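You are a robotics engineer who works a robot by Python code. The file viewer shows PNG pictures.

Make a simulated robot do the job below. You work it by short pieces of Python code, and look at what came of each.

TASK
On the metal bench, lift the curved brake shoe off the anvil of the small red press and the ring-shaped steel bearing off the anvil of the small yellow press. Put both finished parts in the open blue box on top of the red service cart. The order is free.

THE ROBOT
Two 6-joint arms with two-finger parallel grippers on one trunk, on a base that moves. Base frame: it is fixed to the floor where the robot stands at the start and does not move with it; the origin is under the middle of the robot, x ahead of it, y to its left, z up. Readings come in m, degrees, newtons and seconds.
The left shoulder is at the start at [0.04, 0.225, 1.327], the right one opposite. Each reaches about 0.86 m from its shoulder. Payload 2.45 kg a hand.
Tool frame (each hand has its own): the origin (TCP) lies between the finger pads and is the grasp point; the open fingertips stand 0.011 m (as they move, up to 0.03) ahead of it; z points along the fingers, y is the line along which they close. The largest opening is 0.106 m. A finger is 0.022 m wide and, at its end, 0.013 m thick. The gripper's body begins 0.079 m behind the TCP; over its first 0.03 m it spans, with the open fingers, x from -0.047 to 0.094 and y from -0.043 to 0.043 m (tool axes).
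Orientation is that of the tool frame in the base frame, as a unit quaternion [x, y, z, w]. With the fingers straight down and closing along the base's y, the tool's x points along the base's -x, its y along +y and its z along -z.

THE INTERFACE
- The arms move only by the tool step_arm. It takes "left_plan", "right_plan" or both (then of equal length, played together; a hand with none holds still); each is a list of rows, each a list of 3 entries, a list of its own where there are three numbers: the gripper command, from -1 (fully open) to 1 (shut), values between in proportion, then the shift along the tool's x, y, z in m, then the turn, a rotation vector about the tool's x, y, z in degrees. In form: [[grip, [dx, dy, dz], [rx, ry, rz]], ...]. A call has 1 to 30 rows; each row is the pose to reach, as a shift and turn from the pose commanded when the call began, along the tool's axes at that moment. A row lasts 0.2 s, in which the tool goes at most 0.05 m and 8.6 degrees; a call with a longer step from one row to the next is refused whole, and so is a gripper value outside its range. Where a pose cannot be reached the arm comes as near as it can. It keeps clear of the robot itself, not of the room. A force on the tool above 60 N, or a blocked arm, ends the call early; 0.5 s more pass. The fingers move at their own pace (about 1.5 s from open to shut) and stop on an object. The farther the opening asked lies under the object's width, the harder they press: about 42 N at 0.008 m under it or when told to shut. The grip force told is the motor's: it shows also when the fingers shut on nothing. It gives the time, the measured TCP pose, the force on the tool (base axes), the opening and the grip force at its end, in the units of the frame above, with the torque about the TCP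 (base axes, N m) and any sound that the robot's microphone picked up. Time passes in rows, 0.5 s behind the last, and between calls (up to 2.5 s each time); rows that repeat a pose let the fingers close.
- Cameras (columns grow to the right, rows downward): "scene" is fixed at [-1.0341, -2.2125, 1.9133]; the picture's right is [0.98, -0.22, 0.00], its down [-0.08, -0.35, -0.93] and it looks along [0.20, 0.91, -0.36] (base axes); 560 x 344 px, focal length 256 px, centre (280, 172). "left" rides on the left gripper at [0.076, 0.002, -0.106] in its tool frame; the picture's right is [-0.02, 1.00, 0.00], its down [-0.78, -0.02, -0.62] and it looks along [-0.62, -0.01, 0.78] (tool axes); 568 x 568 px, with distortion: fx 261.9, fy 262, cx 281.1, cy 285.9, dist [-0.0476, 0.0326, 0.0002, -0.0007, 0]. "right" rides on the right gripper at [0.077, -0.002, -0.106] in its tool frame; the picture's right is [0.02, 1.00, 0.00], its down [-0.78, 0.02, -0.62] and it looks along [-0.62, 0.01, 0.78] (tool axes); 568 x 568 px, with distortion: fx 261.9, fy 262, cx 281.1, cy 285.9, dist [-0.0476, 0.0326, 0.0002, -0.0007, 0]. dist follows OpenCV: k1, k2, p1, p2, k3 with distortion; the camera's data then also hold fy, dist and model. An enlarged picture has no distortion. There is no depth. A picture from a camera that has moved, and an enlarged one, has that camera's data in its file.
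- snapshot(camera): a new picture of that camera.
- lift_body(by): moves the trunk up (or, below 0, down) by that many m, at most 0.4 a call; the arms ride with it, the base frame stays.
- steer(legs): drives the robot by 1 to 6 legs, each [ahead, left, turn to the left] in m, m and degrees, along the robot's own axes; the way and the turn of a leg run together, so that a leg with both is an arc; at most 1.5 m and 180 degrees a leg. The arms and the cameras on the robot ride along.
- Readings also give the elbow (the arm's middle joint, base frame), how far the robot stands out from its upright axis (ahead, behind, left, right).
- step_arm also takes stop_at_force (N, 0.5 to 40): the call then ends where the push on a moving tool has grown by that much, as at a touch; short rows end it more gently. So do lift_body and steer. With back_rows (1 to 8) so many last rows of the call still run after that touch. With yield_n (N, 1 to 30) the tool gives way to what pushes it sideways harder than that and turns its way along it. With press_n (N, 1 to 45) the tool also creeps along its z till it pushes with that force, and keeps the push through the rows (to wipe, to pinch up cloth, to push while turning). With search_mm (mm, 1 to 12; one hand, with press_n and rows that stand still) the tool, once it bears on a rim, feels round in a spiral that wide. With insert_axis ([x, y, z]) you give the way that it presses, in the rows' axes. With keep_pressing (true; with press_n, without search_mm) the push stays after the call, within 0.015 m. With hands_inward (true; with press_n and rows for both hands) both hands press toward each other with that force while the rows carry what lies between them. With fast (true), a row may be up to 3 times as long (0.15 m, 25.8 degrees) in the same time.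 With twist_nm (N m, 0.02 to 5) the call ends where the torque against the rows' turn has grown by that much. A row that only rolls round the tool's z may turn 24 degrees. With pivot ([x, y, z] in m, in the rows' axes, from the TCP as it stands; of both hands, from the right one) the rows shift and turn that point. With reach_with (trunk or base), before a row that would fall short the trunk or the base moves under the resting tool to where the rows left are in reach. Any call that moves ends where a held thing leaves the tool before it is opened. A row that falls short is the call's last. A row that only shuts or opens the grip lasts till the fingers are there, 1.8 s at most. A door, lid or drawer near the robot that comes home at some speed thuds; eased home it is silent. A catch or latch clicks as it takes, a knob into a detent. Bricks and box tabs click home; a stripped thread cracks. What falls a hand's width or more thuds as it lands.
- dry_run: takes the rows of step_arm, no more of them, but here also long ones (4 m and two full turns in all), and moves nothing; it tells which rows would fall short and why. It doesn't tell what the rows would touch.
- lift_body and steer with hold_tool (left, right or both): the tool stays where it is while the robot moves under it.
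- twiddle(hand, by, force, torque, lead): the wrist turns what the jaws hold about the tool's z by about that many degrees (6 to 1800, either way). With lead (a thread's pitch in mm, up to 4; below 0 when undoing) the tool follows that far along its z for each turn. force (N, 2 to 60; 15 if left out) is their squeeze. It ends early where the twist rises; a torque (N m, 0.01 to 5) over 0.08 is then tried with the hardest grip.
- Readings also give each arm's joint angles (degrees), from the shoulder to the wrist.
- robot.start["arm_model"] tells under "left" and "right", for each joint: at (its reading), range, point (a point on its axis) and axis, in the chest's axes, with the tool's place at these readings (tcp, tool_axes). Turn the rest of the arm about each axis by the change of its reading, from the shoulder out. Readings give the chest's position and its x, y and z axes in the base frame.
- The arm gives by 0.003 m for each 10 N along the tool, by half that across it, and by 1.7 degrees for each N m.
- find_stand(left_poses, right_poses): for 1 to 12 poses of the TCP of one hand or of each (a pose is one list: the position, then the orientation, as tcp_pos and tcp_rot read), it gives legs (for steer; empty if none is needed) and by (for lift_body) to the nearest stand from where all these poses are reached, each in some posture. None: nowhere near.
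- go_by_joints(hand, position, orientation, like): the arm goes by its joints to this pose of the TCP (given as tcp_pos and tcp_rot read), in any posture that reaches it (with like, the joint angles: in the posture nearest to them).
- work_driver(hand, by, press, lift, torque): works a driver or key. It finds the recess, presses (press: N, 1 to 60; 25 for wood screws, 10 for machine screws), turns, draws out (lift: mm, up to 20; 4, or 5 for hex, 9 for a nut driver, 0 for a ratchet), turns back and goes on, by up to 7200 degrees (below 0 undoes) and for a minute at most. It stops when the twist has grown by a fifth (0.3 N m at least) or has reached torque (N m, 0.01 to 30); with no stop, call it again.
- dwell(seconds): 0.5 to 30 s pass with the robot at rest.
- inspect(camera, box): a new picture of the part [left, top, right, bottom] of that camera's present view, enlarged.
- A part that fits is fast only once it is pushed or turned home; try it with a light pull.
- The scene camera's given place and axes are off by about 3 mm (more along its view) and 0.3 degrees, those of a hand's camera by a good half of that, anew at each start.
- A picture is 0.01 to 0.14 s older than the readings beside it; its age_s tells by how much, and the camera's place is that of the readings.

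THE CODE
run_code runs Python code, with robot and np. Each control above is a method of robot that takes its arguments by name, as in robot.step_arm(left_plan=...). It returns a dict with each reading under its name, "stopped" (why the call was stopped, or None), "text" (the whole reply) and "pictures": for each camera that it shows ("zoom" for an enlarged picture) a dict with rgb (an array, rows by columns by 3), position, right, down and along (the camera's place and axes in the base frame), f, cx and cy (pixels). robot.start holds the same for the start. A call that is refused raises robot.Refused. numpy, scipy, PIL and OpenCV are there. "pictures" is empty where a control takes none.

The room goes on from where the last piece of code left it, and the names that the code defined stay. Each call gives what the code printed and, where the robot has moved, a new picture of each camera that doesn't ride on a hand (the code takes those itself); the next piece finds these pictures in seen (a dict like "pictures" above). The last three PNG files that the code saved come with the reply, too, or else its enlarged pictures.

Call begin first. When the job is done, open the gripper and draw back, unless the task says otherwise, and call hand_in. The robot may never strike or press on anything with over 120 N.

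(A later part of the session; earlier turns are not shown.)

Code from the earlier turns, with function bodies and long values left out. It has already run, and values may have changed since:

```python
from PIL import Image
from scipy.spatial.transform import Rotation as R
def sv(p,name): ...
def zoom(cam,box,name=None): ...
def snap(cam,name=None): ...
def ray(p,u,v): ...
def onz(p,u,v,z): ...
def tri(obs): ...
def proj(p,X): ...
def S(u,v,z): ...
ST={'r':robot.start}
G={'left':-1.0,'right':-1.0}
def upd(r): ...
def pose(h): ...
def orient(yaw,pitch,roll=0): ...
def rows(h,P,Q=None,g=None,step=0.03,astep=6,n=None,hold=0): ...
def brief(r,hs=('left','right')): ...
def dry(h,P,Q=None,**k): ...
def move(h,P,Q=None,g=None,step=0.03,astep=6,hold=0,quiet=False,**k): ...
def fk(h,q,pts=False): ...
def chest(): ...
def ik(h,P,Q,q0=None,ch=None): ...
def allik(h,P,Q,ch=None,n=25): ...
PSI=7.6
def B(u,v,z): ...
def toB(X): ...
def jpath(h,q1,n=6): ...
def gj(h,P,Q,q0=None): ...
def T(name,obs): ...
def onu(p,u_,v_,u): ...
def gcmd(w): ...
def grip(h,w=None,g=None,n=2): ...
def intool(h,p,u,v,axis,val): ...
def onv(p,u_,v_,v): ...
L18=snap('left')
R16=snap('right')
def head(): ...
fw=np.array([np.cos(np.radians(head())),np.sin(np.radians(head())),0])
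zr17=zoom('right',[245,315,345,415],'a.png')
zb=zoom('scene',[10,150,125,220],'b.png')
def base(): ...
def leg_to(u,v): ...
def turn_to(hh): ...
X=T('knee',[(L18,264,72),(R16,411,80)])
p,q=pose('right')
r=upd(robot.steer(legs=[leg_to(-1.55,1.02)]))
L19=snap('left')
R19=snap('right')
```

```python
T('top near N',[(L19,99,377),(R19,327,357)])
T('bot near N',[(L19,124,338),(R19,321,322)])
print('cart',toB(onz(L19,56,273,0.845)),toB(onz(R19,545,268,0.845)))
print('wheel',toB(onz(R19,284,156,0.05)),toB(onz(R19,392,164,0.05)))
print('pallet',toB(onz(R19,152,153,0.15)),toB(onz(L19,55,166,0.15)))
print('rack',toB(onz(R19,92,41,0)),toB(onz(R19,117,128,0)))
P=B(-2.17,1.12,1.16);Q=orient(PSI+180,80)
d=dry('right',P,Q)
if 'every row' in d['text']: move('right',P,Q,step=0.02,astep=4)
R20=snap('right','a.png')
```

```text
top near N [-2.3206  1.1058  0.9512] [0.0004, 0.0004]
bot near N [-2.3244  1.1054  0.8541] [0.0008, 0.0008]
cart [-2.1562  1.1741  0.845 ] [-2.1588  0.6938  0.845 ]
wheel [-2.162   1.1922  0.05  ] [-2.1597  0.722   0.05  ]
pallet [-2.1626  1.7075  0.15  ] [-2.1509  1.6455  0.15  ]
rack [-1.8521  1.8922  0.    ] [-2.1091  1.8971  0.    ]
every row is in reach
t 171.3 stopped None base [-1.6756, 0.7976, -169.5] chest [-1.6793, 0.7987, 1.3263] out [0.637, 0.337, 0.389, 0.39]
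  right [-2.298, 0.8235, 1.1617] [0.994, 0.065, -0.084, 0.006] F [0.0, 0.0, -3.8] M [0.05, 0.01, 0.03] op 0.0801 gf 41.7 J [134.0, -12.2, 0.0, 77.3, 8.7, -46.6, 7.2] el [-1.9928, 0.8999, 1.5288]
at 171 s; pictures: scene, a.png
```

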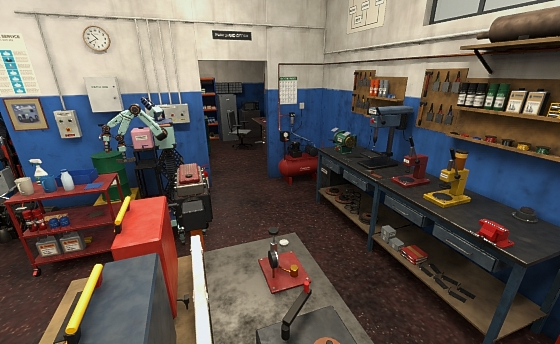

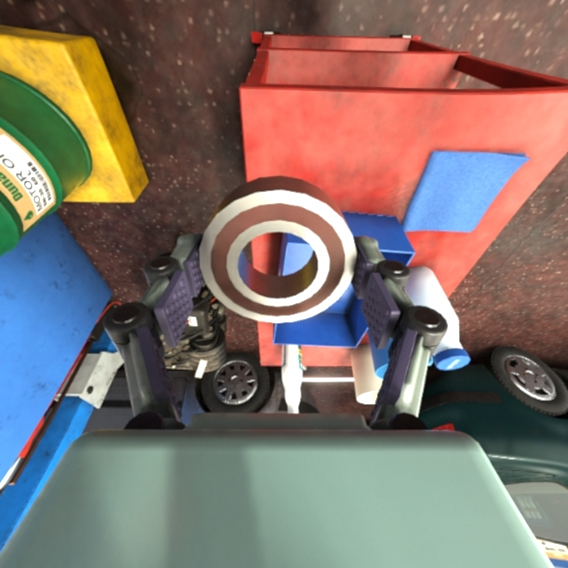

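```python
for n,uv in [('near S',(414,253)),('far N',(274,343)),('far S',(356,347))]: print(n,toB(onz(R20,*uv,0.951)))
T('near S',[(R20,414,253),(zr17,290,273)]);T('far N',[(R20,274,343),(zr17,83,313)]);T('far S',[(R20,356,347),(zr17,241,318)])
T('bottle',[(R20,452,361),(zr17,357,400)])
print('cart',toB(onz(R20,240,87,0.85)))
def chs(u,v,h,z=1.327):
    return B(u,v,z),R.from_euler('z',h+PSI,degrees=True).as_matrix()
for (u,v,h) in [(-1.73,1.0,240),(-1.73,0.95,240),(-1.73,1.05,240),(-1.70,1.0,220)]:
  for cz in (1.327,1.22):
    for z in (1.03,0.877):
        print('R',u,v,h,cz,z,ik('right',B(-2.55,1.02,z),orient(PSI+175,90),[120,40,0,60,-40,-60,0],chs(u,v,h,cz)))
for (u,v,h) in [(-1.73,1.0,120),(-1.70,1.1,150)]:
  for cz in (1.327,1.22):
    for z in (1.03,0.897):
        print('L',u,v,h,cz,z,ik('left',B(-2.425,0.98,z),orient(PSI+175,90),[120,40,0,60,40,-60,0],chs(u,v,h,cz)))
```

```text
near S [-2.3352  0.9155  0.951 ]
far N [-2.6134  1.1312  0.951 ]
far S [-2.6287  0.9374  0.951 ]
near S [-2.3342  0.9162  0.9524] [0.0002, 0.0002]
far N [-2.6103  1.1339  0.9528] [0.0027, 0.0027]
far S [-2.6257  0.9394  0.9521] [0.0012, 0.0012]
bottle [-2.4826  0.8243  1.0588] [0.003, 0.003]
cart [-2.1523  1.1742  0.85  ]
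R -1.73 1.0 240 1.327 1.03 (array([117.69  ,  60.9512,   0.    ,  45.7107, -27.5026, -61.5432,
        21.0228]), 8.815060673162172e-13)
R -1.73 1.0 240 1.327 0.877 (array([ 64.4831,  49.7478,   0.    ,  10.6895,  21.5553, -62.6681,
         8.2881]), 0.005723634577844049)
R -1.73 1.0 240 1.22 1.03 (array([138.3854,  62.81  ,   0.    ,  48.3711, -43.6641, -74.3536,
        27.1455]), 1.101904638393598e-10)
R -1.73 1.0 240 1.22 0.877 (array([105.0757,  58.1468,   0.    ,  40.822 , -15.0548, -58.1617,
        15.8286]), 9.463465391705678e-14)
R -1.73 0.95 240 1.327 1.03 (array([124.5053,  68.0571,   0.    ,  47.2624, -36.3091, -62.4963,
        19.7888]), 4.620172823994899e-09)
R -1.73 0.95 240 1.327 0.877 (array([ 61.7196,  53.6194,   0.    ,  10.6912,  25.1877, -63.1165,
         3.2341]), 0.003953321388747395)
R -1.73 0.95 240 1.22 1.03 (array([149.0932,  70.7089,   0.    ,  49.8333, -55.909 , -77.8828,
        26.488 ]), 1.7539712663617737e-14)
R -1.73 0.95 240 1.22 0.877 (array([109.3118,  64.3132,   0.    ,  42.5819, -20.6078, -57.7778,
        13.3368]), 9.0269973447517e-10)
R -1.73 1.05 240 1.327 1.03 (array([110.9662,  54.0446,   0.    ,  41.4861, -19.0383, -62.5224,
        21.8783]), 5.592875500914068e-13)
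R -1.73 1.05 240 1.327 0.877 (array([ 66.7397,  45.8214,   0.    ,  10.691 ,  18.4865, -61.7712,
        13.2175]), 0.010182262069813501)
R -1.73 1.05 240 1.22 1.03 (array([129.2008,  55.4395,   0.    ,  44.438 , -32.897 , -73.3336,
        27.1328]), 2.2345604687531332e-10)
R -1.73 1.05 240 1.22 0.877 (array([ 99.6346,  51.8604,   0.    ,  35.8791,  -8.692 , -60.3797,
        17.85  ]), 3.5592443968352723e-09)
R -1.7 1.0 220 1.327 1.03 (array([ 87.9918,  29.2703,   0.    ,  10.693 ,   1.0292, -70.6959,
        15.5168]), 0.03295642665905288)
R -1.7 1.0 220 1.327 0.877 (array([ 73.0237,  27.5308,   0.    ,  10.6926,   8.8334, -53.0107,
        14.6408]), 0.05859433313734804)
R -1.7 1.0 220 1.22 1.03 (array([ 98.6177,  29.4897,   0.    ,  10.6945,  -4.2706, -80.5274,
        16.0217]), 0.029882141824045694)
R -1.7 1.0 220 1.22 0.877 (array([ 83.4315,  28.9175,   0.    ,  10.6928,   3.3656, -65.7724,
        15.2812]), 0.03796072491642289)
L -1.73 1.0 120 1.327 1.03 (array([165.3736,  89.9784,   0.    ,  82.517 , -87.4926, -81.0223,
        47.1616]), 0.02648168713610845)
L -1.73 1.0 120 1.327 0.897 (array([122.3954,  71.3182,   0.    ,  80.1622, -58.3207, -36.611 ,
        39.2606]), 2.4988456433159457e-10)
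L -1.73 1.0 120 1.22 1.03 (array([170.    ,  78.5369,   0.    ,  79.8922, -76.2471, -90.1244,
        44.9535]), 0.03805488198647565)
L -1.73 1.0 120 1.22 0.897 (array([160.8054,  89.9778,   0.    ,  82.8488, -87.0467, -75.3849,
        47.304 ]), 0.02142484763519138)
L -1.7 1.1 150 1.327 1.03 (array([113.75  ,  28.1676,   0.    ,  59.363 , -13.8422, -52.6462,
         7.3839]), 1.1019011202461103e-13)
L -1.7 1.1 150 1.327 0.897 (array([ 90.8815,  24.7185,   0.    ,  42.5872,  -0.4968, -48.2066,
         0.6056]), 9.844757678120035e-10)
L -1.7 1.1 150 1.22 1.03 (array([126.5155,  28.7389,   0.    ,  61.4251, -18.7623, -62.8459,
        10.0206]), 1.5354883752084098e-12)
L -1.7 1.1 150 1.22 0.897 (array([109.9556,  27.6964,   0.    ,  57.5514, -11.8054, -50.8623,
         6.2441]), 3.7529896757928804e-12)
at 171 s; pictures: none, as the robot has not moved
```

```python
def rel(a,l,z):
    c=chest()[0]; h=np.radians(head()); return np.array([c[0]+a*np.cos(h)-l*np.sin(h),c[1]+a*np.sin(h)+l*np.cos(h),z])
move('right',rel(0.42,-0.225,1.15),orient(head(),90),step=0.02,astep=4)
r=upd(robot.steer(legs=[turn_to(240)])); brief(r); print(base())
r=upd(robot.steer(legs=[leg_to(-1.68,1.0)])); brief(r); print(base())
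R21=snap('right','a.png')
zz=zoom('scene',[60,90,220,250],'b.png')
```

```text
t 174.1 stopped None base [-1.6756, 0.7976, -169.5] chest [-1.6791, 0.7988, 1.3263] out [0.468, 0.337, 0.389, 0.39]
  right [-2.1338, 0.9458, 1.15] [0.996, 0.093, -0.005, -0.002] F [0.1, 0.4, -3.4] M [0.0, -0.01, 0.0] op 0.0801 gf 42.0 J [153.7, 0.5, 0.0, 118.0, -1.0, -35.2, 0.4] el [-1.9269, 0.9842, 1.6068]
t 181.7 stopped None base [-1.6801, 0.794, -112.6] chest [-1.6814, 0.7977, 1.3266] out [0.469, 0.356, 0.385, 0.389]
  left [-1.6302, 0.3373, 1.1215] [0.834, 0.551, 0.002, 0.001] F [-0.3, 0.0, -3.5] M [-0.06, -0.09, 0.01] op 0.0092 gf 41.6 J [151.2, 0.0, 0.0, 121.7, -0.1, -29.5, -0.3] el [-1.5559, 0.5059, 1.5964]
  right [-2.0541, 0.4971, 1.1489] [0.831, 0.557, -0.002, 0.002] F [-0.5, 0.0, -4.8] M [-0.02, -0.03, 0.03] op 0.0801 gf 42.1 J [153.6, 0.6, 0.0, 117.8, -1.0, -35.4, 0.3] el [-1.9704, 0.6911, 1.6048]
(array([-1.5603,  1.0092]), 239.8)
t 184.4 stopped None base [-1.7962, 0.7738, -112.6] chest [-1.7941, 0.7711, 1.3264] out [0.469, 0.336, 0.389, 0.389]
  left [-1.7424, 0.3132, 1.1206] [0.835, 0.55, 0.001, 0.0] F [0.3, -0.2, -4.4] M [-0.06, -0.06, -0.01] op 0.0092 gf 41.5 J [151.2, 0.0, 0.0, 121.7, -0.1, -29.5, -0.3] el [-1.6732, 0.4802, 1.5966]
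  right [-2.1672, 0.4719, 1.1486] [0.831, 0.556, -0.002, 0.001] F [0.0, 0.2, -4.6] M [0.01, 0.03, 0.02] op 0.0801 gf 42.0 J [153.6, 0.6, 0.0, 117.8, -0.9, -35.4, 0.2] el [-2.0866, 0.6676, 1.6032]
(array([-1.6781,  1.0046]), 239.8)
at 184 s; pictures: scene, a.png, b.png
```

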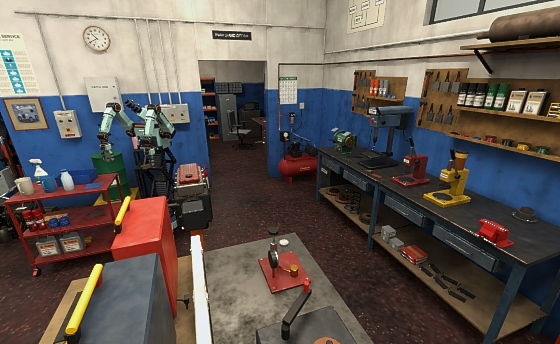

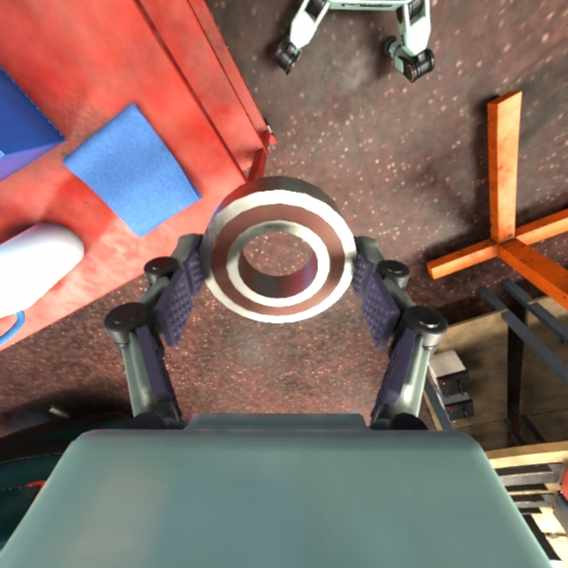

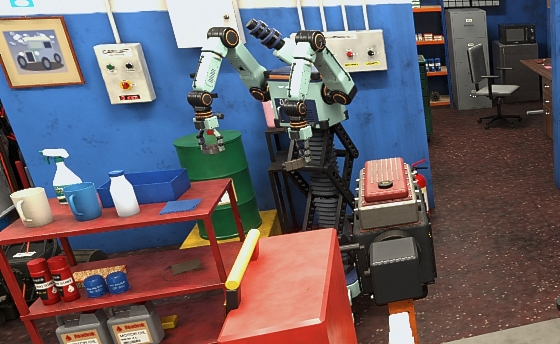

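```python
print('knee',toB(onz(R21,287,57,0.2)))
QB=orient(PSI+175.3,90)
P=B(-2.20,1.01,1.10)
d=dry('right',P,QB)
if 'every row' in d['text']: move('right',P,QB,step=0.02,astep=4)
R22=snap('right','a.png')
```

```text
knee [-2.0076  0.861   0.2   ]
right hand would fall short: row 6, 7, 8, 9, 10 (row 6: joint 1 at its end (1 is at the shoulder); short by 0.017 m and 4.0 degrees; no clear posture reaches the last pose from here; it does with the base -0.141 m ahead and 0.141 to the left; it does with the tool turned by [30.0, 1.0, 0.0] degrees about the base axes; with reach_with the robot looks for a place from which the rows are in reach)
at 184 s; pictures: scene, a.png
```

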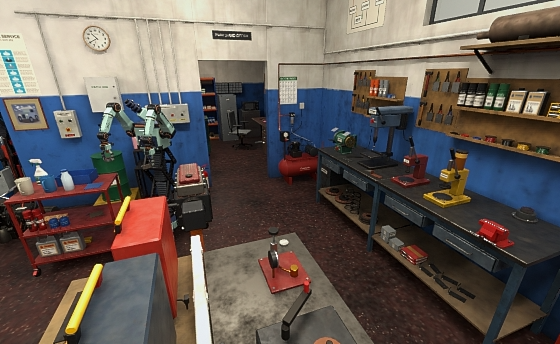

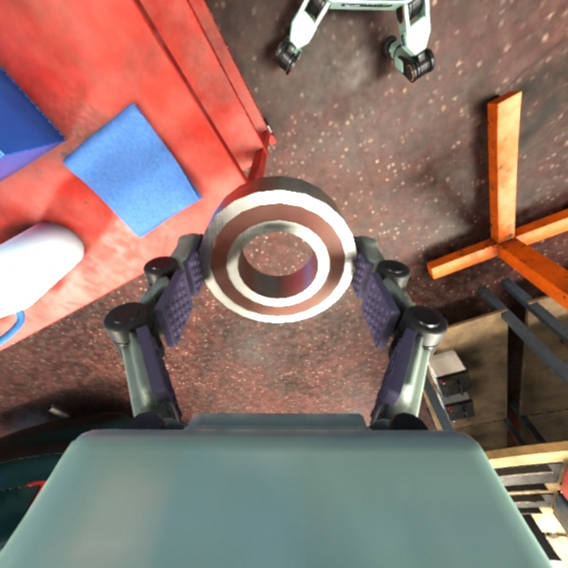

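```python
def chk(h,P,Q,ch=None,n=8,start=None,q0=None):
    p,q=pose(h) if start is None else start
    for s in np.linspace(0,1,n+1)[1:]:
        Pi=p+(np.array(P)-p)*s; Qi=q*R.from_rotvec((q.inv()*Q).as_rotvec()*s)
        q0,e=ik(h,Pi,Qi,q0,ch); c,C=chest() if ch is None else ch
        _,_,pts=fk(h,q0,True)
        print(toB(Pi).round(3),q0.round(0),round(e,4),'elbow',toB(c+C@pts[3]).round(3))
    return q0
r=upd(robot.steer(legs=[leg_to(-1.722,1.02)])); brief(r); print(base())
q0=chk('right',B(-2.50,1.025,1.10),QB)
for cz in (1.327,1.27,1.24,1.2):
    c,C=chest(); c=c.copy(); c[2]=cz
    print(cz,[ik('right',B(-2.558,1.02,z),QB,q0,(c,C)) for z in (1.03,0.875)])
R22=snap('right','a.png')
```

```text
t 186.4 stopped None base [-1.8397, 0.7817, -112.8] chest [-1.8362, 0.7848, 1.3278] out [0.466, 0.337, 0.389, 0.389]
  left [-1.7858, 0.3245, 1.1208] [0.835, 0.551, -0.001, -0.001] F [-0.7, -0.1, -4.1] M [-0.05, -0.08, 0.04] op 0.0092 gf 41.6 J [151.2, 0.0, 0.0, 121.8, -0.1, -29.4, -0.4] el [-1.7171, 0.4908, 1.5975]
  right [-2.2091, 0.4832, 1.1517] [0.831, 0.556, -0.006, 0.0] F [-0.3, -0.3, -3.1] M [-0.02, 0.04, -0.01] op 0.0801 gf 41.6 J [153.7, 0.6, 0.0, 117.8, -1.1, -35.4, 0.4] el [-2.1334, 0.6764, 1.606]
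(array([-1.7202,  1.0181]), 239.60000000000002)
[-2.173  0.803  1.145] [154.  16.   0. 118. -25. -37.  20.] 0.0 elbow [-2.092  1.002  1.595]
[-2.219  0.835  1.139] [155.  32.   0. 116. -44. -44.  35.] 0.0 elbow [-2.151  1.062  1.566]
[-2.266  0.866  1.132] [157.  46.   0. 112. -57. -53.  44.] 0.0 elbow [-2.191  1.12   1.524]
[-2.313  0.898  1.126] [160.  59.   0. 106. -66. -62.  48.] 0.0 elbow [-2.213  1.167  1.477]
[-2.36   0.93   1.119] [163.  68.   0.  99. -71. -70.  49.] 0.0 elbow [-2.223  1.198  1.435]
[-2.406  0.962  1.113] [164.  73.   0.  90. -73. -73.  48.] 0.0 elbow [-2.227  1.21   1.411]
[-2.453  0.993  1.106] [158.  72.   0.  79. -68. -72.  45.] 0.0 elbow [-2.23   1.201  1.41 ]
[-2.5    1.025  1.1  ] [146.  68.   0.  64. -55. -69.  39.] 0.0 elbow [-2.237  1.171  1.415]
1.327 [(array([ 98.427 ,  53.5241,   0.    ,  25.4177,  -7.1454, -69.9232,
        13.5582]), 2.213894272232764e-08), (array([ 65.4548,  47.831 ,   0.    ,  10.69  ,  20.3309, -59.3397,
         9.8676]), 0.02269265542337862)]
1.27 [(array([111.6474,  55.067 ,   0.    ,  30.9188, -18.3834, -72.9158,
        16.8532]), 1.1446128895226292e-09), (array([ 72.7993,  49.7824,   0.    ,  10.6916,  14.1517, -66.7197,
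        10.5606]), 0.00994575446172225)]
1.24 [(array([116.486 ,  55.2146,   0.    ,  31.3336, -22.1375, -75.7877,
        17.8842]), 5.340155950765699e-10), (array([ 76.8759,  50.6313,   0.    ,  10.6932,  10.7669, -70.3909,
        10.9088]), 0.0046948947754693665)]
1.2 [(array([120.8032,  54.6943,   0.    ,  29.6075, -25.0006, -80.5372,
        18.2651]), 5.787638056671591e-10), (array([ 87.938 ,  52.0707,   0.    ,  17.554 ,   1.782 , -71.3479,
        11.6731]), 2.4479147777773304e-08)]
at 186 s; pictures: scene, a.png
```

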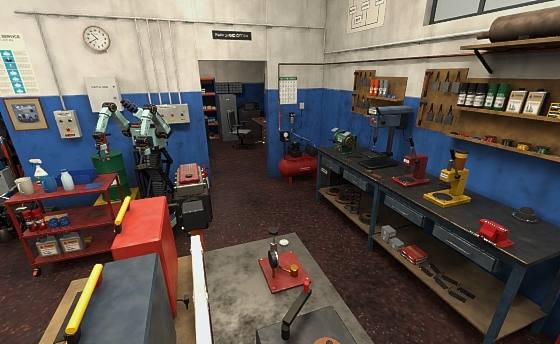

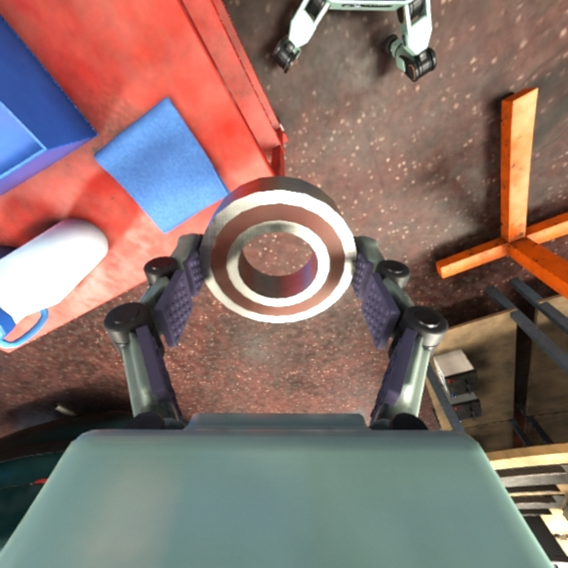

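```python
P=B(-2.44,1.0,1.12)
d=dry('right',P,QB)
if 'every row' in d['text']: move('right',P,QB,step=0.02,astep=4)
R23=snap('right','a.png')
zz=zoom('scene',[20,100,170,210],'b.png')
```

```text
right hand would fall short: row 8, 9 (row 8: joint 1 at its end (1 is at the shoulder); short by 0.01 m and 2.0 degrees; another posture of the arm reaches the last pose; with reach_with the robot looks for a place from which the rows are in reach)
at 186 s; pictures: scene, a.png, b.png
```

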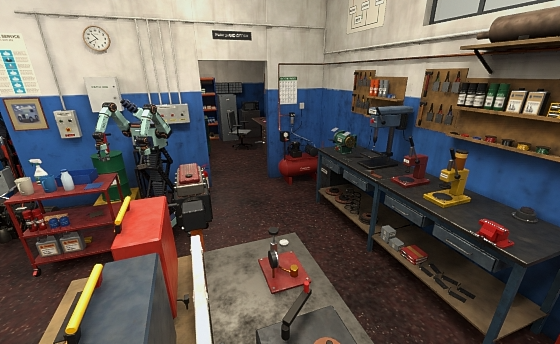

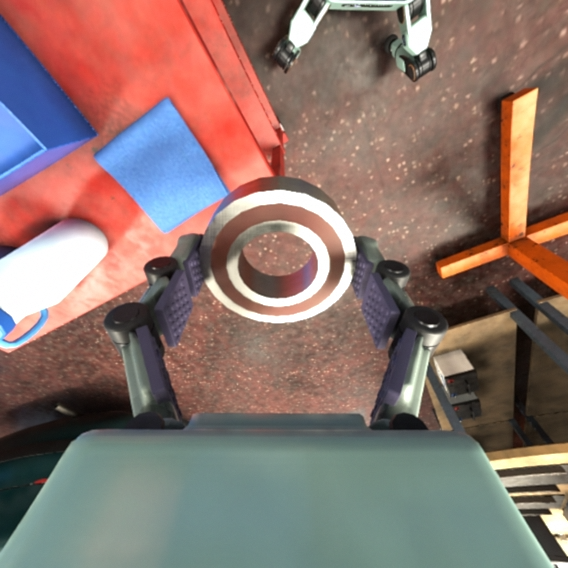

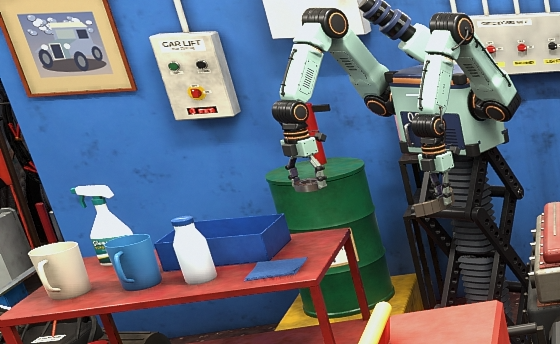

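```python
P=B(-2.48,1.0,1.095)
d=dry('right',P,QB)
if 'every row' in d['text']: move('right',P,QB,step=0.02,astep=4)
R23=snap('right','a.png')
zz=zoom('scene',[20,100,170,210],'b.png')
```

```text
every row is in reach
t 191.7 stopped None base [-1.8399, 0.7817, -112.8] chest [-1.8404, 0.7837, 1.3269] out [0.46, 0.336, 0.389, 0.699]
  right [-2.5928, 0.6646, 1.0901] [1.0, 0.028, 0.003, 0.001] F [-0.3, -0.9, -2.9] M [-0.01, -0.03, -0.07] op 0.0801 gf 41.6 J [148.0, 67.6, 0.0, 70.3, -58.1, -67.2, 44.2] el [-2.3744, 0.868, 1.4181]
at 192 s; pictures: scene, a.png, b.png
```

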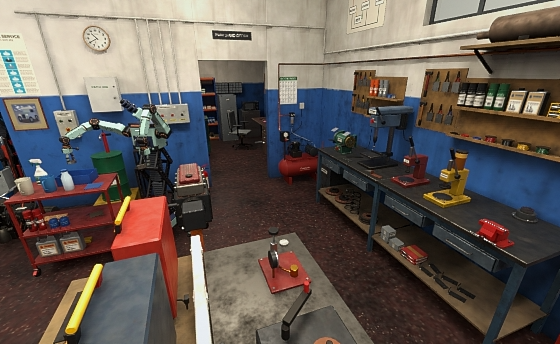

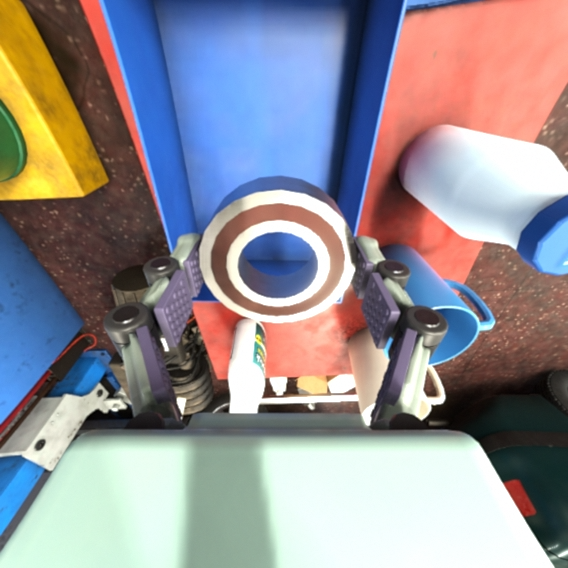

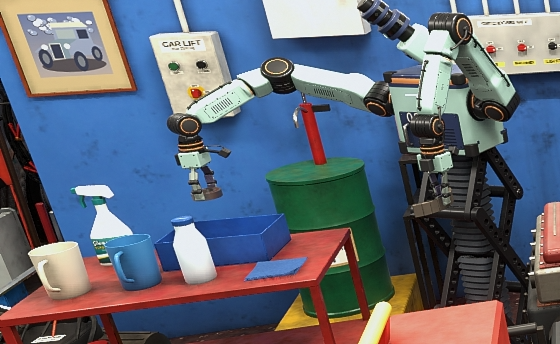

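```python
for uv in [(100,2),(150,185),(407,2),(357,236),(205,301),(338,302)]: print('rim',toB(onz(R23,*uv,0.952)))
for uv in [(157,5),(197,225),(368,5),(337,200),(275,261)]: print('floor',toB(onz(R23,*uv,0.854)))
r=move('right',B(-2.548,1.027,1.09),QB,step=0.015)
r=upd(robot.lift_body(by=-0.07)); brief(r)
print(toB(pose('right')[0]))
R24=snap('right','a.png')
zz=zoom('scene',[20,100,170,210],'b.png')
```

```text
rim [-2.3622  1.1091  0.952 ]
rim [-2.4741  1.1207  0.952 ]
rim [-2.3716  0.9122  0.952 ]
rim [-2.5381  0.9239  0.952 ]
rim [-2.6177  1.103   0.952 ]
rim [-2.6293  0.9368  0.952 ]
floor [-2.3467  1.1044  0.854 ]
floor [-2.5597  1.1232  0.854 ]
floor [-2.3565  0.9131  0.854 ]
floor [-2.5352  0.9279  0.854 ]
floor [-2.6266  1.0173  0.854 ]
t 193.4 stopped None base [-1.8399, 0.7817, -112.8] chest [-1.8415, 0.7831, 1.327] out [0.472, 0.336, 0.389, 0.769]
  right [-2.6622, 0.6805, 1.0903] [1.0, 0.022, -0.002, -0.001] F [-0.6, 0.2, -3.1] M [-0.03, 0.03, 0.0] op 0.0801 gf 41.6 J [123.5, 58.5, 0.0, 42.8, -30.4, -69.1, 22.6] el [-2.3824, 0.8001, 1.3973]
t 194.9 stopped None base [-1.8399, 0.7817, -112.8] chest [-1.8395, 0.7835, 1.2556] out [0.473, 0.336, 0.389, 0.77]
  left [-1.7882, 0.3242, 1.0515] [0.834, 0.551, 0.0, 0.001] F [-0.3, 1.0, -3.8] M [-0.04, -0.09, 0.04] op 0.0092 gf 42.0 J [151.4, 0.1, 0.0, 121.8, -0.2, -29.6, -0.3] el [-1.7176, 0.4926, 1.5261]
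  right [-2.6633, 0.6808, 1.02] [1.0, 0.022, -0.001, -0.001] F [-0.2, -0.5, -3.7] M [-0.02, 0.0, -0.02] op 0.0801 gf 42.0 J [122.9, 58.2, 0.0, 42.0, -29.7, -69.5, 22.3] el [-2.3788, 0.7931, 1.3225]
[-2.5499  1.0271  1.02  ]
at 195 s; pictures: scene, a.png, b.png
```

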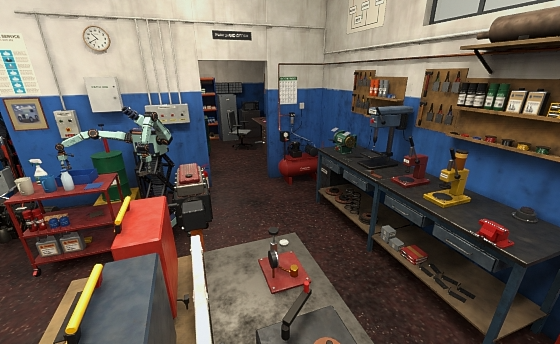

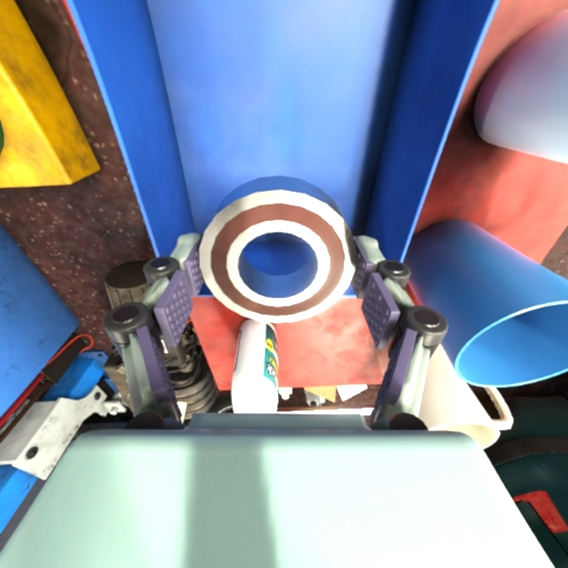

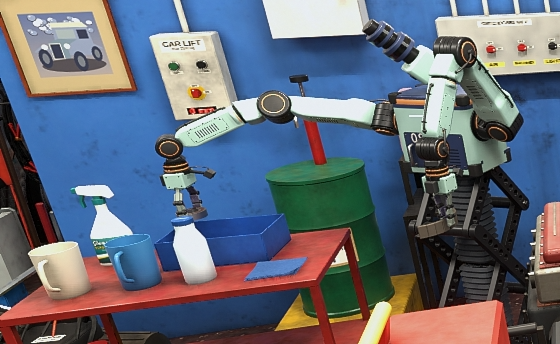

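```python
for uv in [(70,2),(156,252),(498,2),(404,258),(205,296)]: print('rim',toB(onz(R24,*uv,0.952)))
r=upd(robot.lift_body(by=-0.07,stop_at_force=5)); brief(r,('right',))
print(toB(pose('right')[0]))
d=dry('right',B(-2.553,1.027,0.868),QB)
R25=snap('right','a.png')
```

```text
rim [-2.4409  1.1151  0.952 ]
rim [-2.5713  1.1257  0.952 ]
rim [-2.4539  0.9215  0.952 ]
rim [-2.5896  0.9315  0.952 ]
rim [-2.6184  1.0984  0.952 ]
t 199.8 stopped None base [-1.8399, 0.7817, -112.8] chest [-1.8408, 0.7831, 1.1885] out [0.473, 0.336, 0.389, 0.77]
  right [-2.662, 0.68, 0.9514] [1.0, 0.022, -0.001, -0.002] F [0.5, 0.1, -4.7] M [-0.02, 0.0, -0.01] op 0.0801 gf 42.1 J [122.7, 58.3, 0.0, 42.2, -29.6, -69.2, 22.3] el [-2.3805, 0.792, 1.254]
[-2.5487  1.0261  0.9514]
every row is in reach
at 200 s; pictures: scene, a.png
```

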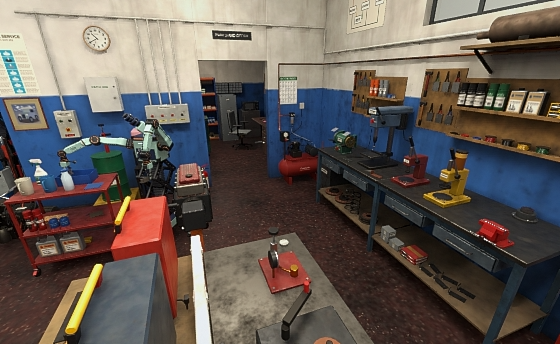

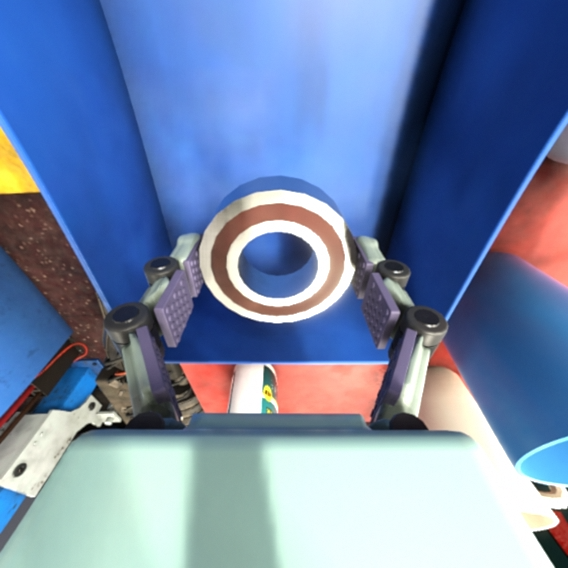

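```python
r=move('right',B(-2.553,1.027,0.905),QB,step=0.005,stop_at_force=4)
print(toB(pose('right')[0]))
if not r['stopped']:
    r=move('right',B(-2.553,1.027,0.865),QB,step=0.002,stop_at_force=3.5)
print(toB(pose('right')[0]))
r=upd(robot.dwell(seconds=0.6)); brief(r,('right',))
R26=snap('right','a.png')
zz=zoom('scene',[20,130,130,210],'b.png')
```

```text
t 202.4 stopped None base [-1.8399, 0.7817, -112.8] chest [-1.8409, 0.783, 1.1885] out [0.473, 0.336, 0.389, 0.775]
  right [-2.6663, 0.6811, 0.9055] [1.0, 0.027, -0.001, 0.002] F [0.3, 0.2, -3.1] M [0.0, -0.01, 0.02] op 0.0801 gf 42.1 J [111.7, 57.0, 0.0, 37.9, -19.7, -65.5, 17.5] el [-2.3809, 0.7798, 1.2258]
[-2.5528  1.0278  0.9055]
t 205.8 stopped stopped in row 15 (right hand): the force on the tool changed by as much as was asked; the commanded pose now lies on the row's line, as far along as the tool got base [-1.8399, 0.7817, -112.8] chest [-1.8413, 0.7829, 1.1885] out [0.475, 0.336, 0.389, 0.775]
  right [-2.6669, 0.6801, 0.88] [1.0, 0.026, 0.0, -0.002] F [-0.4, 1.1, -3.4] M [0.0, -0.01, 0.01] op 0.0801 gf 42.0 J [104.5, 55.4, 0.0, 34.1, -13.4, -64.9, 15.4] el [-2.3798, 0.7674, 1.2062]
[-2.5535  1.0268  0.88  ]
t 206.4 stopped None base [-1.8399, 0.7817, -112.8] chest [-1.841, 0.783, 1.1885] out [0.474, 0.336, 0.389, 0.775]
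  right [-2.6675, 0.6815, 0.8799] [1.0, 0.026, 0.0, -0.002] F [0.0, 0.9, -3.4] M [0.03, 0.02, 0.0] op 0.0801 gf 42.0 J [104.6, 55.5, 0.0, 34.3, -13.5, -64.8, 15.4] el [-2.3801, 0.7659, 1.2058]
at 206 s; pictures: scene, a.png, b.png
```

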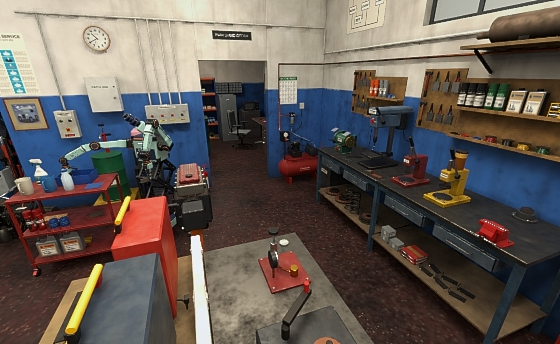

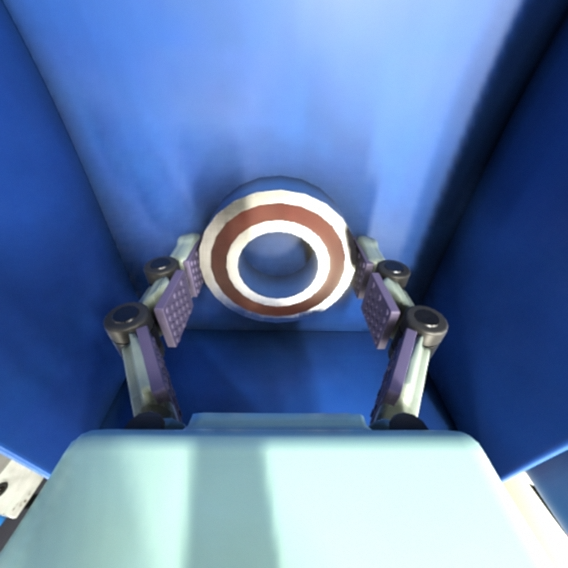

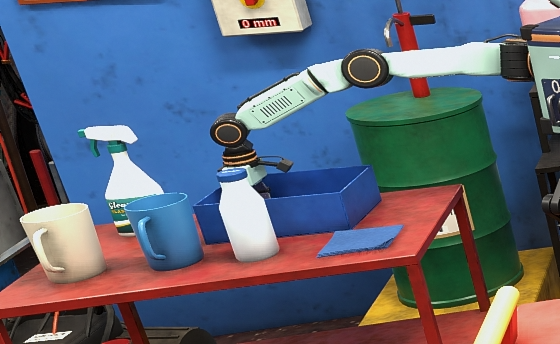

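```python
r=upd(robot.step_arm(right_plan=[[G['right'],[0,0,0.0012],[0,0,0]]]*4)); brief(r,('right',))
grip('right',0.094,n=3)
r=move('right',B(-2.553,1.027,0.93),QB,step=0.006,stop_at_force=5)
if not r['stopped']: r=move('right',B(-2.55,1.027,1.0),QB,step=0.015)
R27=snap('right','a.png')
```

```text
t 207.3 stopped None base [-1.8399, 0.7817, -112.8] chest [-1.8404, 0.7832, 1.1885] out [0.473, 0.336, 0.389, 0.775]
  right [-2.6674, 0.6816, 0.8798] [1.0, 0.027, 0.0, -0.001] F [0.5, 0.7, -0.8] M [-0.1, -0.01, 0.01] op 0.0801 gf 41.7 J [104.3, 55.5, 0.0, 34.0, -13.0, -64.9, 15.1] el [-2.3811, 0.7692, 1.2055]
t 209.1 stopped None base [-1.8399, 0.7817, -112.8] chest [-1.8403, 0.783, 1.1885] out [0.481, 0.336, 0.389, 0.775]
  right [-2.6658, 0.6804, 0.8787] [1.0, 0.023, 0.001, -0.001] F [0.5, -0.5, 0.8] M [-0.01, 0.05, 0.01] op 0.0945 gf 0.1 J [103.9, 55.4, 0.0, 33.8, -12.7, -64.9, 15.5] el [-2.3808, 0.7664, 1.2031]
t 211.6 stopped None base [-1.8399, 0.7817, -112.8] chest [-1.8403, 0.783, 1.1885] out [0.481, 0.336, 0.389, 0.775]
  right [-2.667, 0.6794, 0.9307] [1.0, 0.027, -0.001, 0.0] F [0.9, -0.1, -0.6] M [-0.04, -0.02, 0.01] op 0.0945 gf 0.0 J [115.5, 57.1, 0.0, 37.6, -22.8, -68.5, 18.6] el [-2.3822, 0.7841, 1.2348]
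t 213.1 stopped None base [-1.8399, 0.7817, -112.8] chest [-1.8404, 0.783, 1.1885] out [0.478, 0.336, 0.389, 0.771]
  right [-2.6628, 0.6821, 0.9999] [1.0, 0.028, -0.001, 0.0] F [-0.2, 0.3, -0.1] M [0.02, 0.03, 0.01] op 0.0945 gf 0.1 J [130.0, 58.4, 0.0, 41.8, -34.6, -75.0, 23.0] el [-2.3779, 0.8028, 1.2757]
at 213 s; pictures: scene, a.png
```

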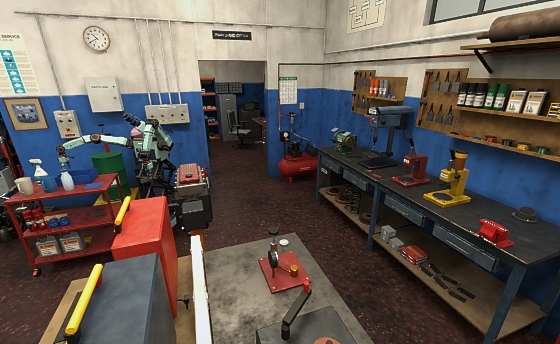

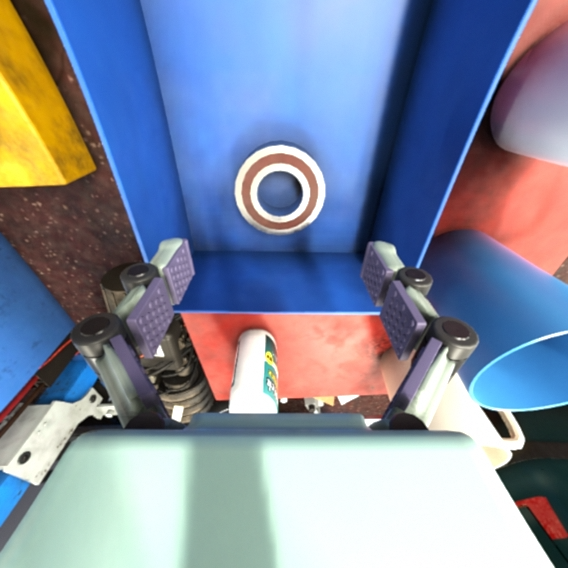

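```python
print('bearing',toB(onz(R27,280,190,0.879)))
r=upd(robot.lift_body(by=0.138)); brief(r,('right',))
move('right',B(-2.48,1.0,1.10),QB,step=0.02)
P=rel(0.42,-0.225,1.15);Q=orient(head(),90)
d=dry('right',P,Q)
if 'every row' in d['text']:
    move('right',P,Q,step=0.025,astep=5)
    r=upd(robot.steer(legs=[leg_to(-1.59,1.06)])); brief(r); print(base())
    if not r['stopped']:
        r=upd(robot.steer(legs=[turn_to(122)])); brief(r); print(base())
L28=snap('left');R28=snap('right')
Image.fromarray(np.hstack([L28['rgb'],R28['rgb']])).save('a.png')
```

```text
bearing [-2.5468  1.0288  0.879 ]
t 215.4 stopped None base [-1.8399, 0.7817, -112.8] chest [-1.8397, 0.7822, 1.3268] out [0.478, 0.336, 0.389, 0.771]
  right [-2.6619, 0.6823, 1.1362] [1.0, 0.028, 0.0, -0.001] F [0.5, 0.9, -0.6] M [0.05, 0.02, -0.03] op 0.0945 gf 0.0 J [129.8, 58.4, 0.0, 41.8, -34.4, -74.9, 23.0] el [-2.3756, 0.8036, 1.4108]
t 216.9 stopped None base [-1.8399, 0.7817, -112.8] chest [-1.841, 0.7839, 1.3274] out [0.468, 0.336, 0.389, 0.696]
  right [-2.5917, 0.6615, 1.1026] [1.0, 0.022, -0.001, 0.0] F [-0.6, 0.0, 0.0] M [0.01, 0.01, -0.04] op 0.0945 gf 0.1 J [150.1, 67.5, 0.0, 71.0, -59.4, -68.8, 45.8] el [-2.3742, 0.872, 1.419]
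every row is in reach
t 221.7 stopped None base [-1.8399, 0.7817, -112.8] chest [-1.8414, 0.7836, 1.3266] out [0.466, 0.336, 0.389, 0.389]
  right [-2.2109, 0.4868, 1.1521] [0.834, 0.552, 0.001, 0.003] F [-0.5, -0.2, -0.1] M [-0.01, -0.01, -0.01] op 0.0945 gf 0.1 J [154.1, 0.6, 0.0, 118.1, -0.6, -35.9, 0.4] el [-2.1308, 0.6785, 1.6065]
t 224.4 stopped None base [-1.7165, 0.8399, -113.0] chest [-1.7215, 0.8427, 1.3279] out [0.466, 0.333, 0.389, 0.39]
  left [-1.6703, 0.3828, 1.1195] [0.836, 0.549, 0.0, 0.003] F [-0.6, 1.0, -3.0] M [-0.08, -0.09, 0.0] op 0.0092 gf 42.4 J [150.9, -0.1, 0.0, 121.8, 0.0, -29.1, -0.4] el [-1.5975, 0.5491, 1.5948]
  right [-2.0913, 0.5445, 1.1529] [0.835, 0.55, 0.001, 0.003] F [0.1, 0.1, -0.3] M [-0.02, -0.02, -0.01] op 0.0945 gf 0.0 J [154.2, 0.4, 0.0, 118.1, -0.4, -36.0, 0.3] el [-2.0072, 0.7366, 1.607]
(array([-1.5903,  1.0595]), 239.4)
t 238.5 stopped None base [-1.7192, 0.8379, 129.8] chest [-1.7143, 0.8384, 1.3274] out [0.463, 0.341, 0.383, 0.39]
  left [-2.1472, 1.0057, 1.1196] [0.904, -0.427, -0.002, 0.0] F [1.2, -0.9, -2.9] M [-0.03, 0.13, -0.01] op 0.0092 gf 41.3 J [150.9, -0.1, 0.0, 121.8, 0.1, -29.0, -0.5] el [-2.0343, 0.8673, 1.5981]
  right [-1.8104, 1.3071, 1.1534] [0.905, -0.425, -0.002, 0.001] F [0.9, -0.1, 0.3] M [0.03, 0.06, 0.01] op 0.0945 gf 0.1 J [154.2, 0.4, 0.0, 118.0, -0.4, -36.0, 0.3] el [-1.6772, 1.149, 1.6056]
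(array([-1.5933,  1.0579]), 122.20000000000002)
at 239 s; pictures: scene, a.png
```

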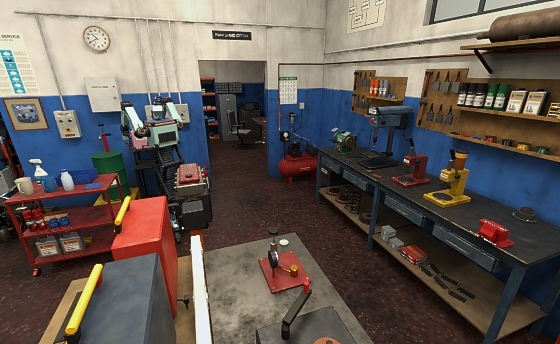

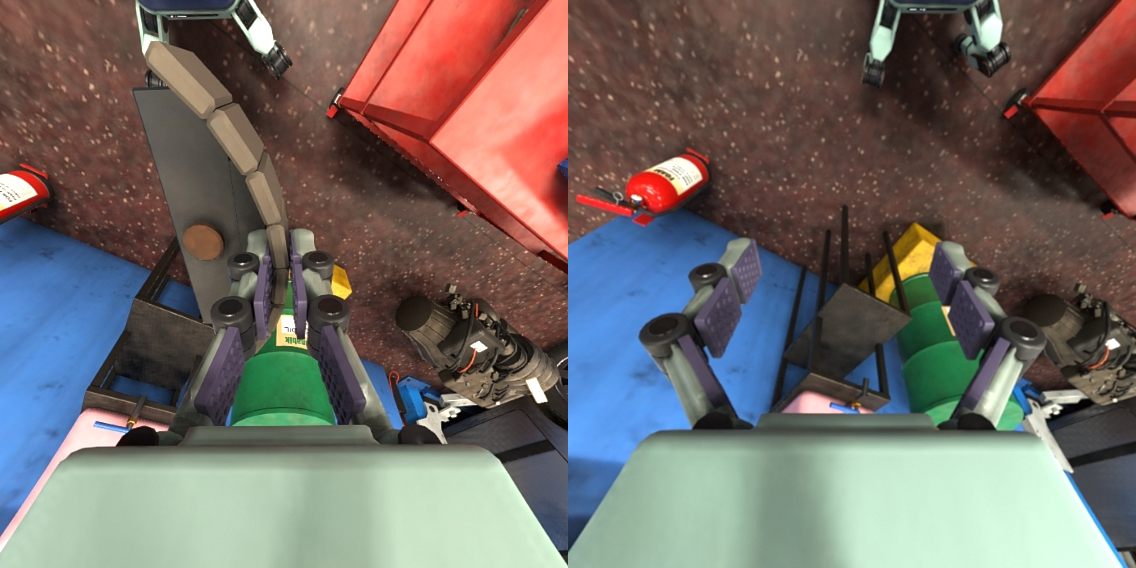

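```python
r=upd(robot.steer(legs=[leg_to(-1.675,1.07)])); brief(r); print(base())
q0=chk('left',B(-2.42,1.025,1.08),QB)
print(ik('left',B(-2.428,1.027,0.895),QB,q0))
d=dry('left',B(-2.42,1.025,1.08),QB)
```

```text
t 240.8 stopped None base [-1.8028, 0.8389, 130.0] chest [-1.7984, 0.8389, 1.3265] out [0.464, 0.335, 0.39, 0.389]
  left [-2.2307, 1.0044, 1.1196] [0.904, -0.427, -0.001, -0.001] F [0.3, 0.1, -4.7] M [-0.02, 0.08, -0.01] op 0.0092 gf 42.0 J [150.9, -0.2, 0.0, 121.9, 0.2, -29.0, -0.5] el [-2.1144, 0.8687, 1.5972]
  right [-1.8945, 1.3066, 1.1532] [0.905, -0.425, -0.002, 0.0] F [-0.4, -0.1, 0.1] M [0.04, 0.02, 0.01] op 0.0945 gf 0.1 J [154.2, 0.4, 0.0, 118.0, -0.3, -36.0, 0.3] el [-1.7567, 1.1481, 1.6079]
(array([-1.676,  1.07 ]), 122.4)
[-2.121  1.257  1.115] [152.  17.   0. 122. -30. -32.  24.] 0.0 elbow [-2.059  1.078  1.585]
[-2.164  1.224  1.11 ] [154.  35.   0. 121. -52. -41.  39.] 0.0 elbow [-2.118  1.007  1.552]
[-2.206  1.191  1.105] [158.  52.   0. 117. -66. -53.  47.] 0.0 elbow [-2.155  0.935  1.501]
[-2.249  1.158  1.1  ] [164.  69.   0. 113. -77. -68.  49.] 0.0 elbow [-2.172  0.872  1.43 ]
[-2.292  1.125  1.095] [170.  81.   0. 105. -83. -79.  48.] 0.0051 elbow [-2.175  0.845  1.373]
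[-2.335  1.091  1.09 ] [170.  83.   0.  95. -84. -82.  45.] 0.011 elbow [-2.176  0.842  1.36 ]
[-2.377  1.058  1.085] [170.  85.   0.  85. -84. -83.  41.] 0.0105 elbow [-2.176  0.84   1.349]
[-2.42   1.025  1.08 ] [170.  86.   0.  75. -84. -82.  38.] 0.0038 elbow [-2.175  0.838  1.341]
(array([ 170.    ,  110.3084,    0.    ,   72.2654, -107.1396,  -68.6403,
         36.0202]), 0.028762681467761637)
left hand would fall short: row 6, 7, 8, 9, 10 (row 6: joint 1 at its end (1 is at the shoulder); short by 0.009 m and 1.0 degrees; the last pose is in reach with the trunk moved by 0.05 m; with reach_with the robot looks for a place from which the rows are in reach)
at 241 s; pictures: scene
```

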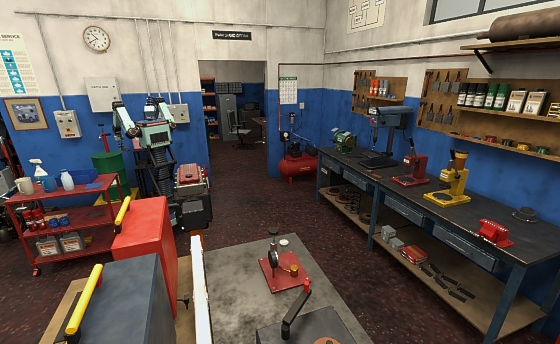

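```python
for (u,v,h) in [(-1.676,0.95,122.4),(-1.676,1.07,138),(-1.68,1.0,132)]:
    print(u,v,h)
    for z in (1.08,0.98,0.895): print('  ',ik('left',B(-2.428,1.027,z),QB,[120,40,0,60,-40,-60,20],chs(u,v,h,1.327)))
```

```text
-1.676 0.95 122.4
   (array([132.1998,  51.1629,   0.    ,  67.5017, -37.8857, -58.442 ,
        32.4284]), 4.989375725959232e-11)
   (array([114.2311,  47.5884,   0.    ,  62.0197, -24.2686, -47.5035,
        24.8804]), 9.535393327683887e-09)
   (array([ 95.4228,  42.2706,   0.    ,  50.6239,  -5.2985, -43.509 ,
        14.5959]), 1.1370477557236032e-11)
-1.676 1.07 138
   (array([123.1097,  38.2062,   0.    ,  61.565 , -23.5261, -57.8377,
        16.9425]), 1.012535920232839e-09)
   (array([107.7151,  35.981 ,   0.    ,  55.58  , -13.5587, -49.7043,
        11.4877]), 4.758868701257696e-10)
   (array([ 90.6343,  32.4613,   0.    ,  42.4329,  -0.459 , -48.0955,
         5.1373]), 1.902938871760883e-08)
-1.68 1.0 132
   (array([125.0762,  39.7599,   0.    ,  64.2197, -26.0026, -56.9802,
        23.9265]), 2.9559041601198806e-11)
   (array([109.4925,  37.3726,   0.    ,  58.4797, -15.7403, -48.3121,
        18.153 ]), 3.169784661580136e-11)
   (array([ 92.6139,  33.6372,   0.    ,  46.2205,  -2.0153, -45.9661,
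        11.0819]), 3.279104716143149e-10)
at 241 s; pictures: none, as the robot has not moved
```

```python
r=upd(robot.steer(legs=[leg_to(-1.676,0.96)])); brief(r); print(base())
P=B(-2.425,1.025,1.05)
q0=chk('left',P,QB)
d=dry('left',P,QB)
if 'every row' in d['text']: move('left',P,QB,step=0.018,astep=3.5)
L29=snap('left','a.png')
zz=zoom('scene',[20,100,170,210],'b.png')
print(toB(pose('left')[0]))
```

```text
t 243.4 stopped None base [-1.7861, 0.7335, 130.0] chest [-1.7842, 0.7333, 1.3272] out [0.466, 0.341, 0.39, 0.39]
  left [-2.2166, 0.899, 1.1189] [0.904, -0.427, 0.0, 0.001] F [0.3, -0.4, -4.3] M [-0.04, 0.07, 0.0] op 0.0092 gf 41.6 J [151.0, -0.1, 0.0, 121.9, 0.2, -29.0, -0.5] el [-2.1001, 0.7587, 1.5962]
  right [-1.8809, 1.1999, 1.1526] [0.905, -0.425, -0.001, 0.001] F [0.2, 0.0, -0.2] M [0.01, 0.01, 0.0] op 0.0945 gf 0.0 J [154.2, 0.3, 0.0, 118.0, -0.3, -36.1, 0.3] el [-1.7465, 1.0372, 1.6072]
(array([-1.6734,  0.9633]), 122.4)
[-2.122  1.164  1.11 ] [149.  14.   0. 120. -24. -31.  20.] 0.0 elbow [-2.05   0.993  1.583]
[-2.165  1.144  1.102] [148.  27.   0. 116. -40. -36.  33.] 0.0 elbow [-2.101  0.95   1.559]
[-2.208  1.125  1.093] [148.  37.   0. 112. -50. -42.  39.] 0.0 elbow [-2.136  0.911  1.531]
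[-2.252  1.105  1.084] [147.  45.   0. 106. -55. -47.  42.] 0.0 elbow [-2.158  0.881  1.504]
[-2.295  1.085  1.076] [146.  51.   0.  99. -56. -50.  42.] 0.0 elbow [-2.171  0.863  1.481]
[-2.338  1.065  1.067] [142.  53.   0.  90. -54. -52.  40.] 0.0 elbow [-2.18   0.857  1.463]
[-2.382  1.045  1.059] [137.  54.   0.  80. -48. -54.  36.] 0.0 elbow [-2.187  0.864  1.447]
[-2.425  1.025  1.05 ] [129.  53.   0.  68. -38. -55.  31.] 0.0 elbow [-2.194  0.88   1.428]
every row is in reach
t 248.4 stopped None base [-1.7861, 0.7333, 130.0] chest [-1.7867, 0.7325, 1.3266] out [0.507, 0.341, 0.654, 0.39]
  left [-2.5396, 0.6931, 1.0491] [1.0, 0.025, 0.003, 0.001] F [-0.3, 0.4, -4.3] M [-0.1, 0.01, -0.02] op 0.0092 gf 42.1 J [129.4, 53.4, 0.0, 67.8, -38.3, -55.4, 31.2] el [-2.2938, 0.58, 1.4262]
[-2.4256  1.0229  1.0491]
at 248 s; pictures: scene, a.png, b.png
```

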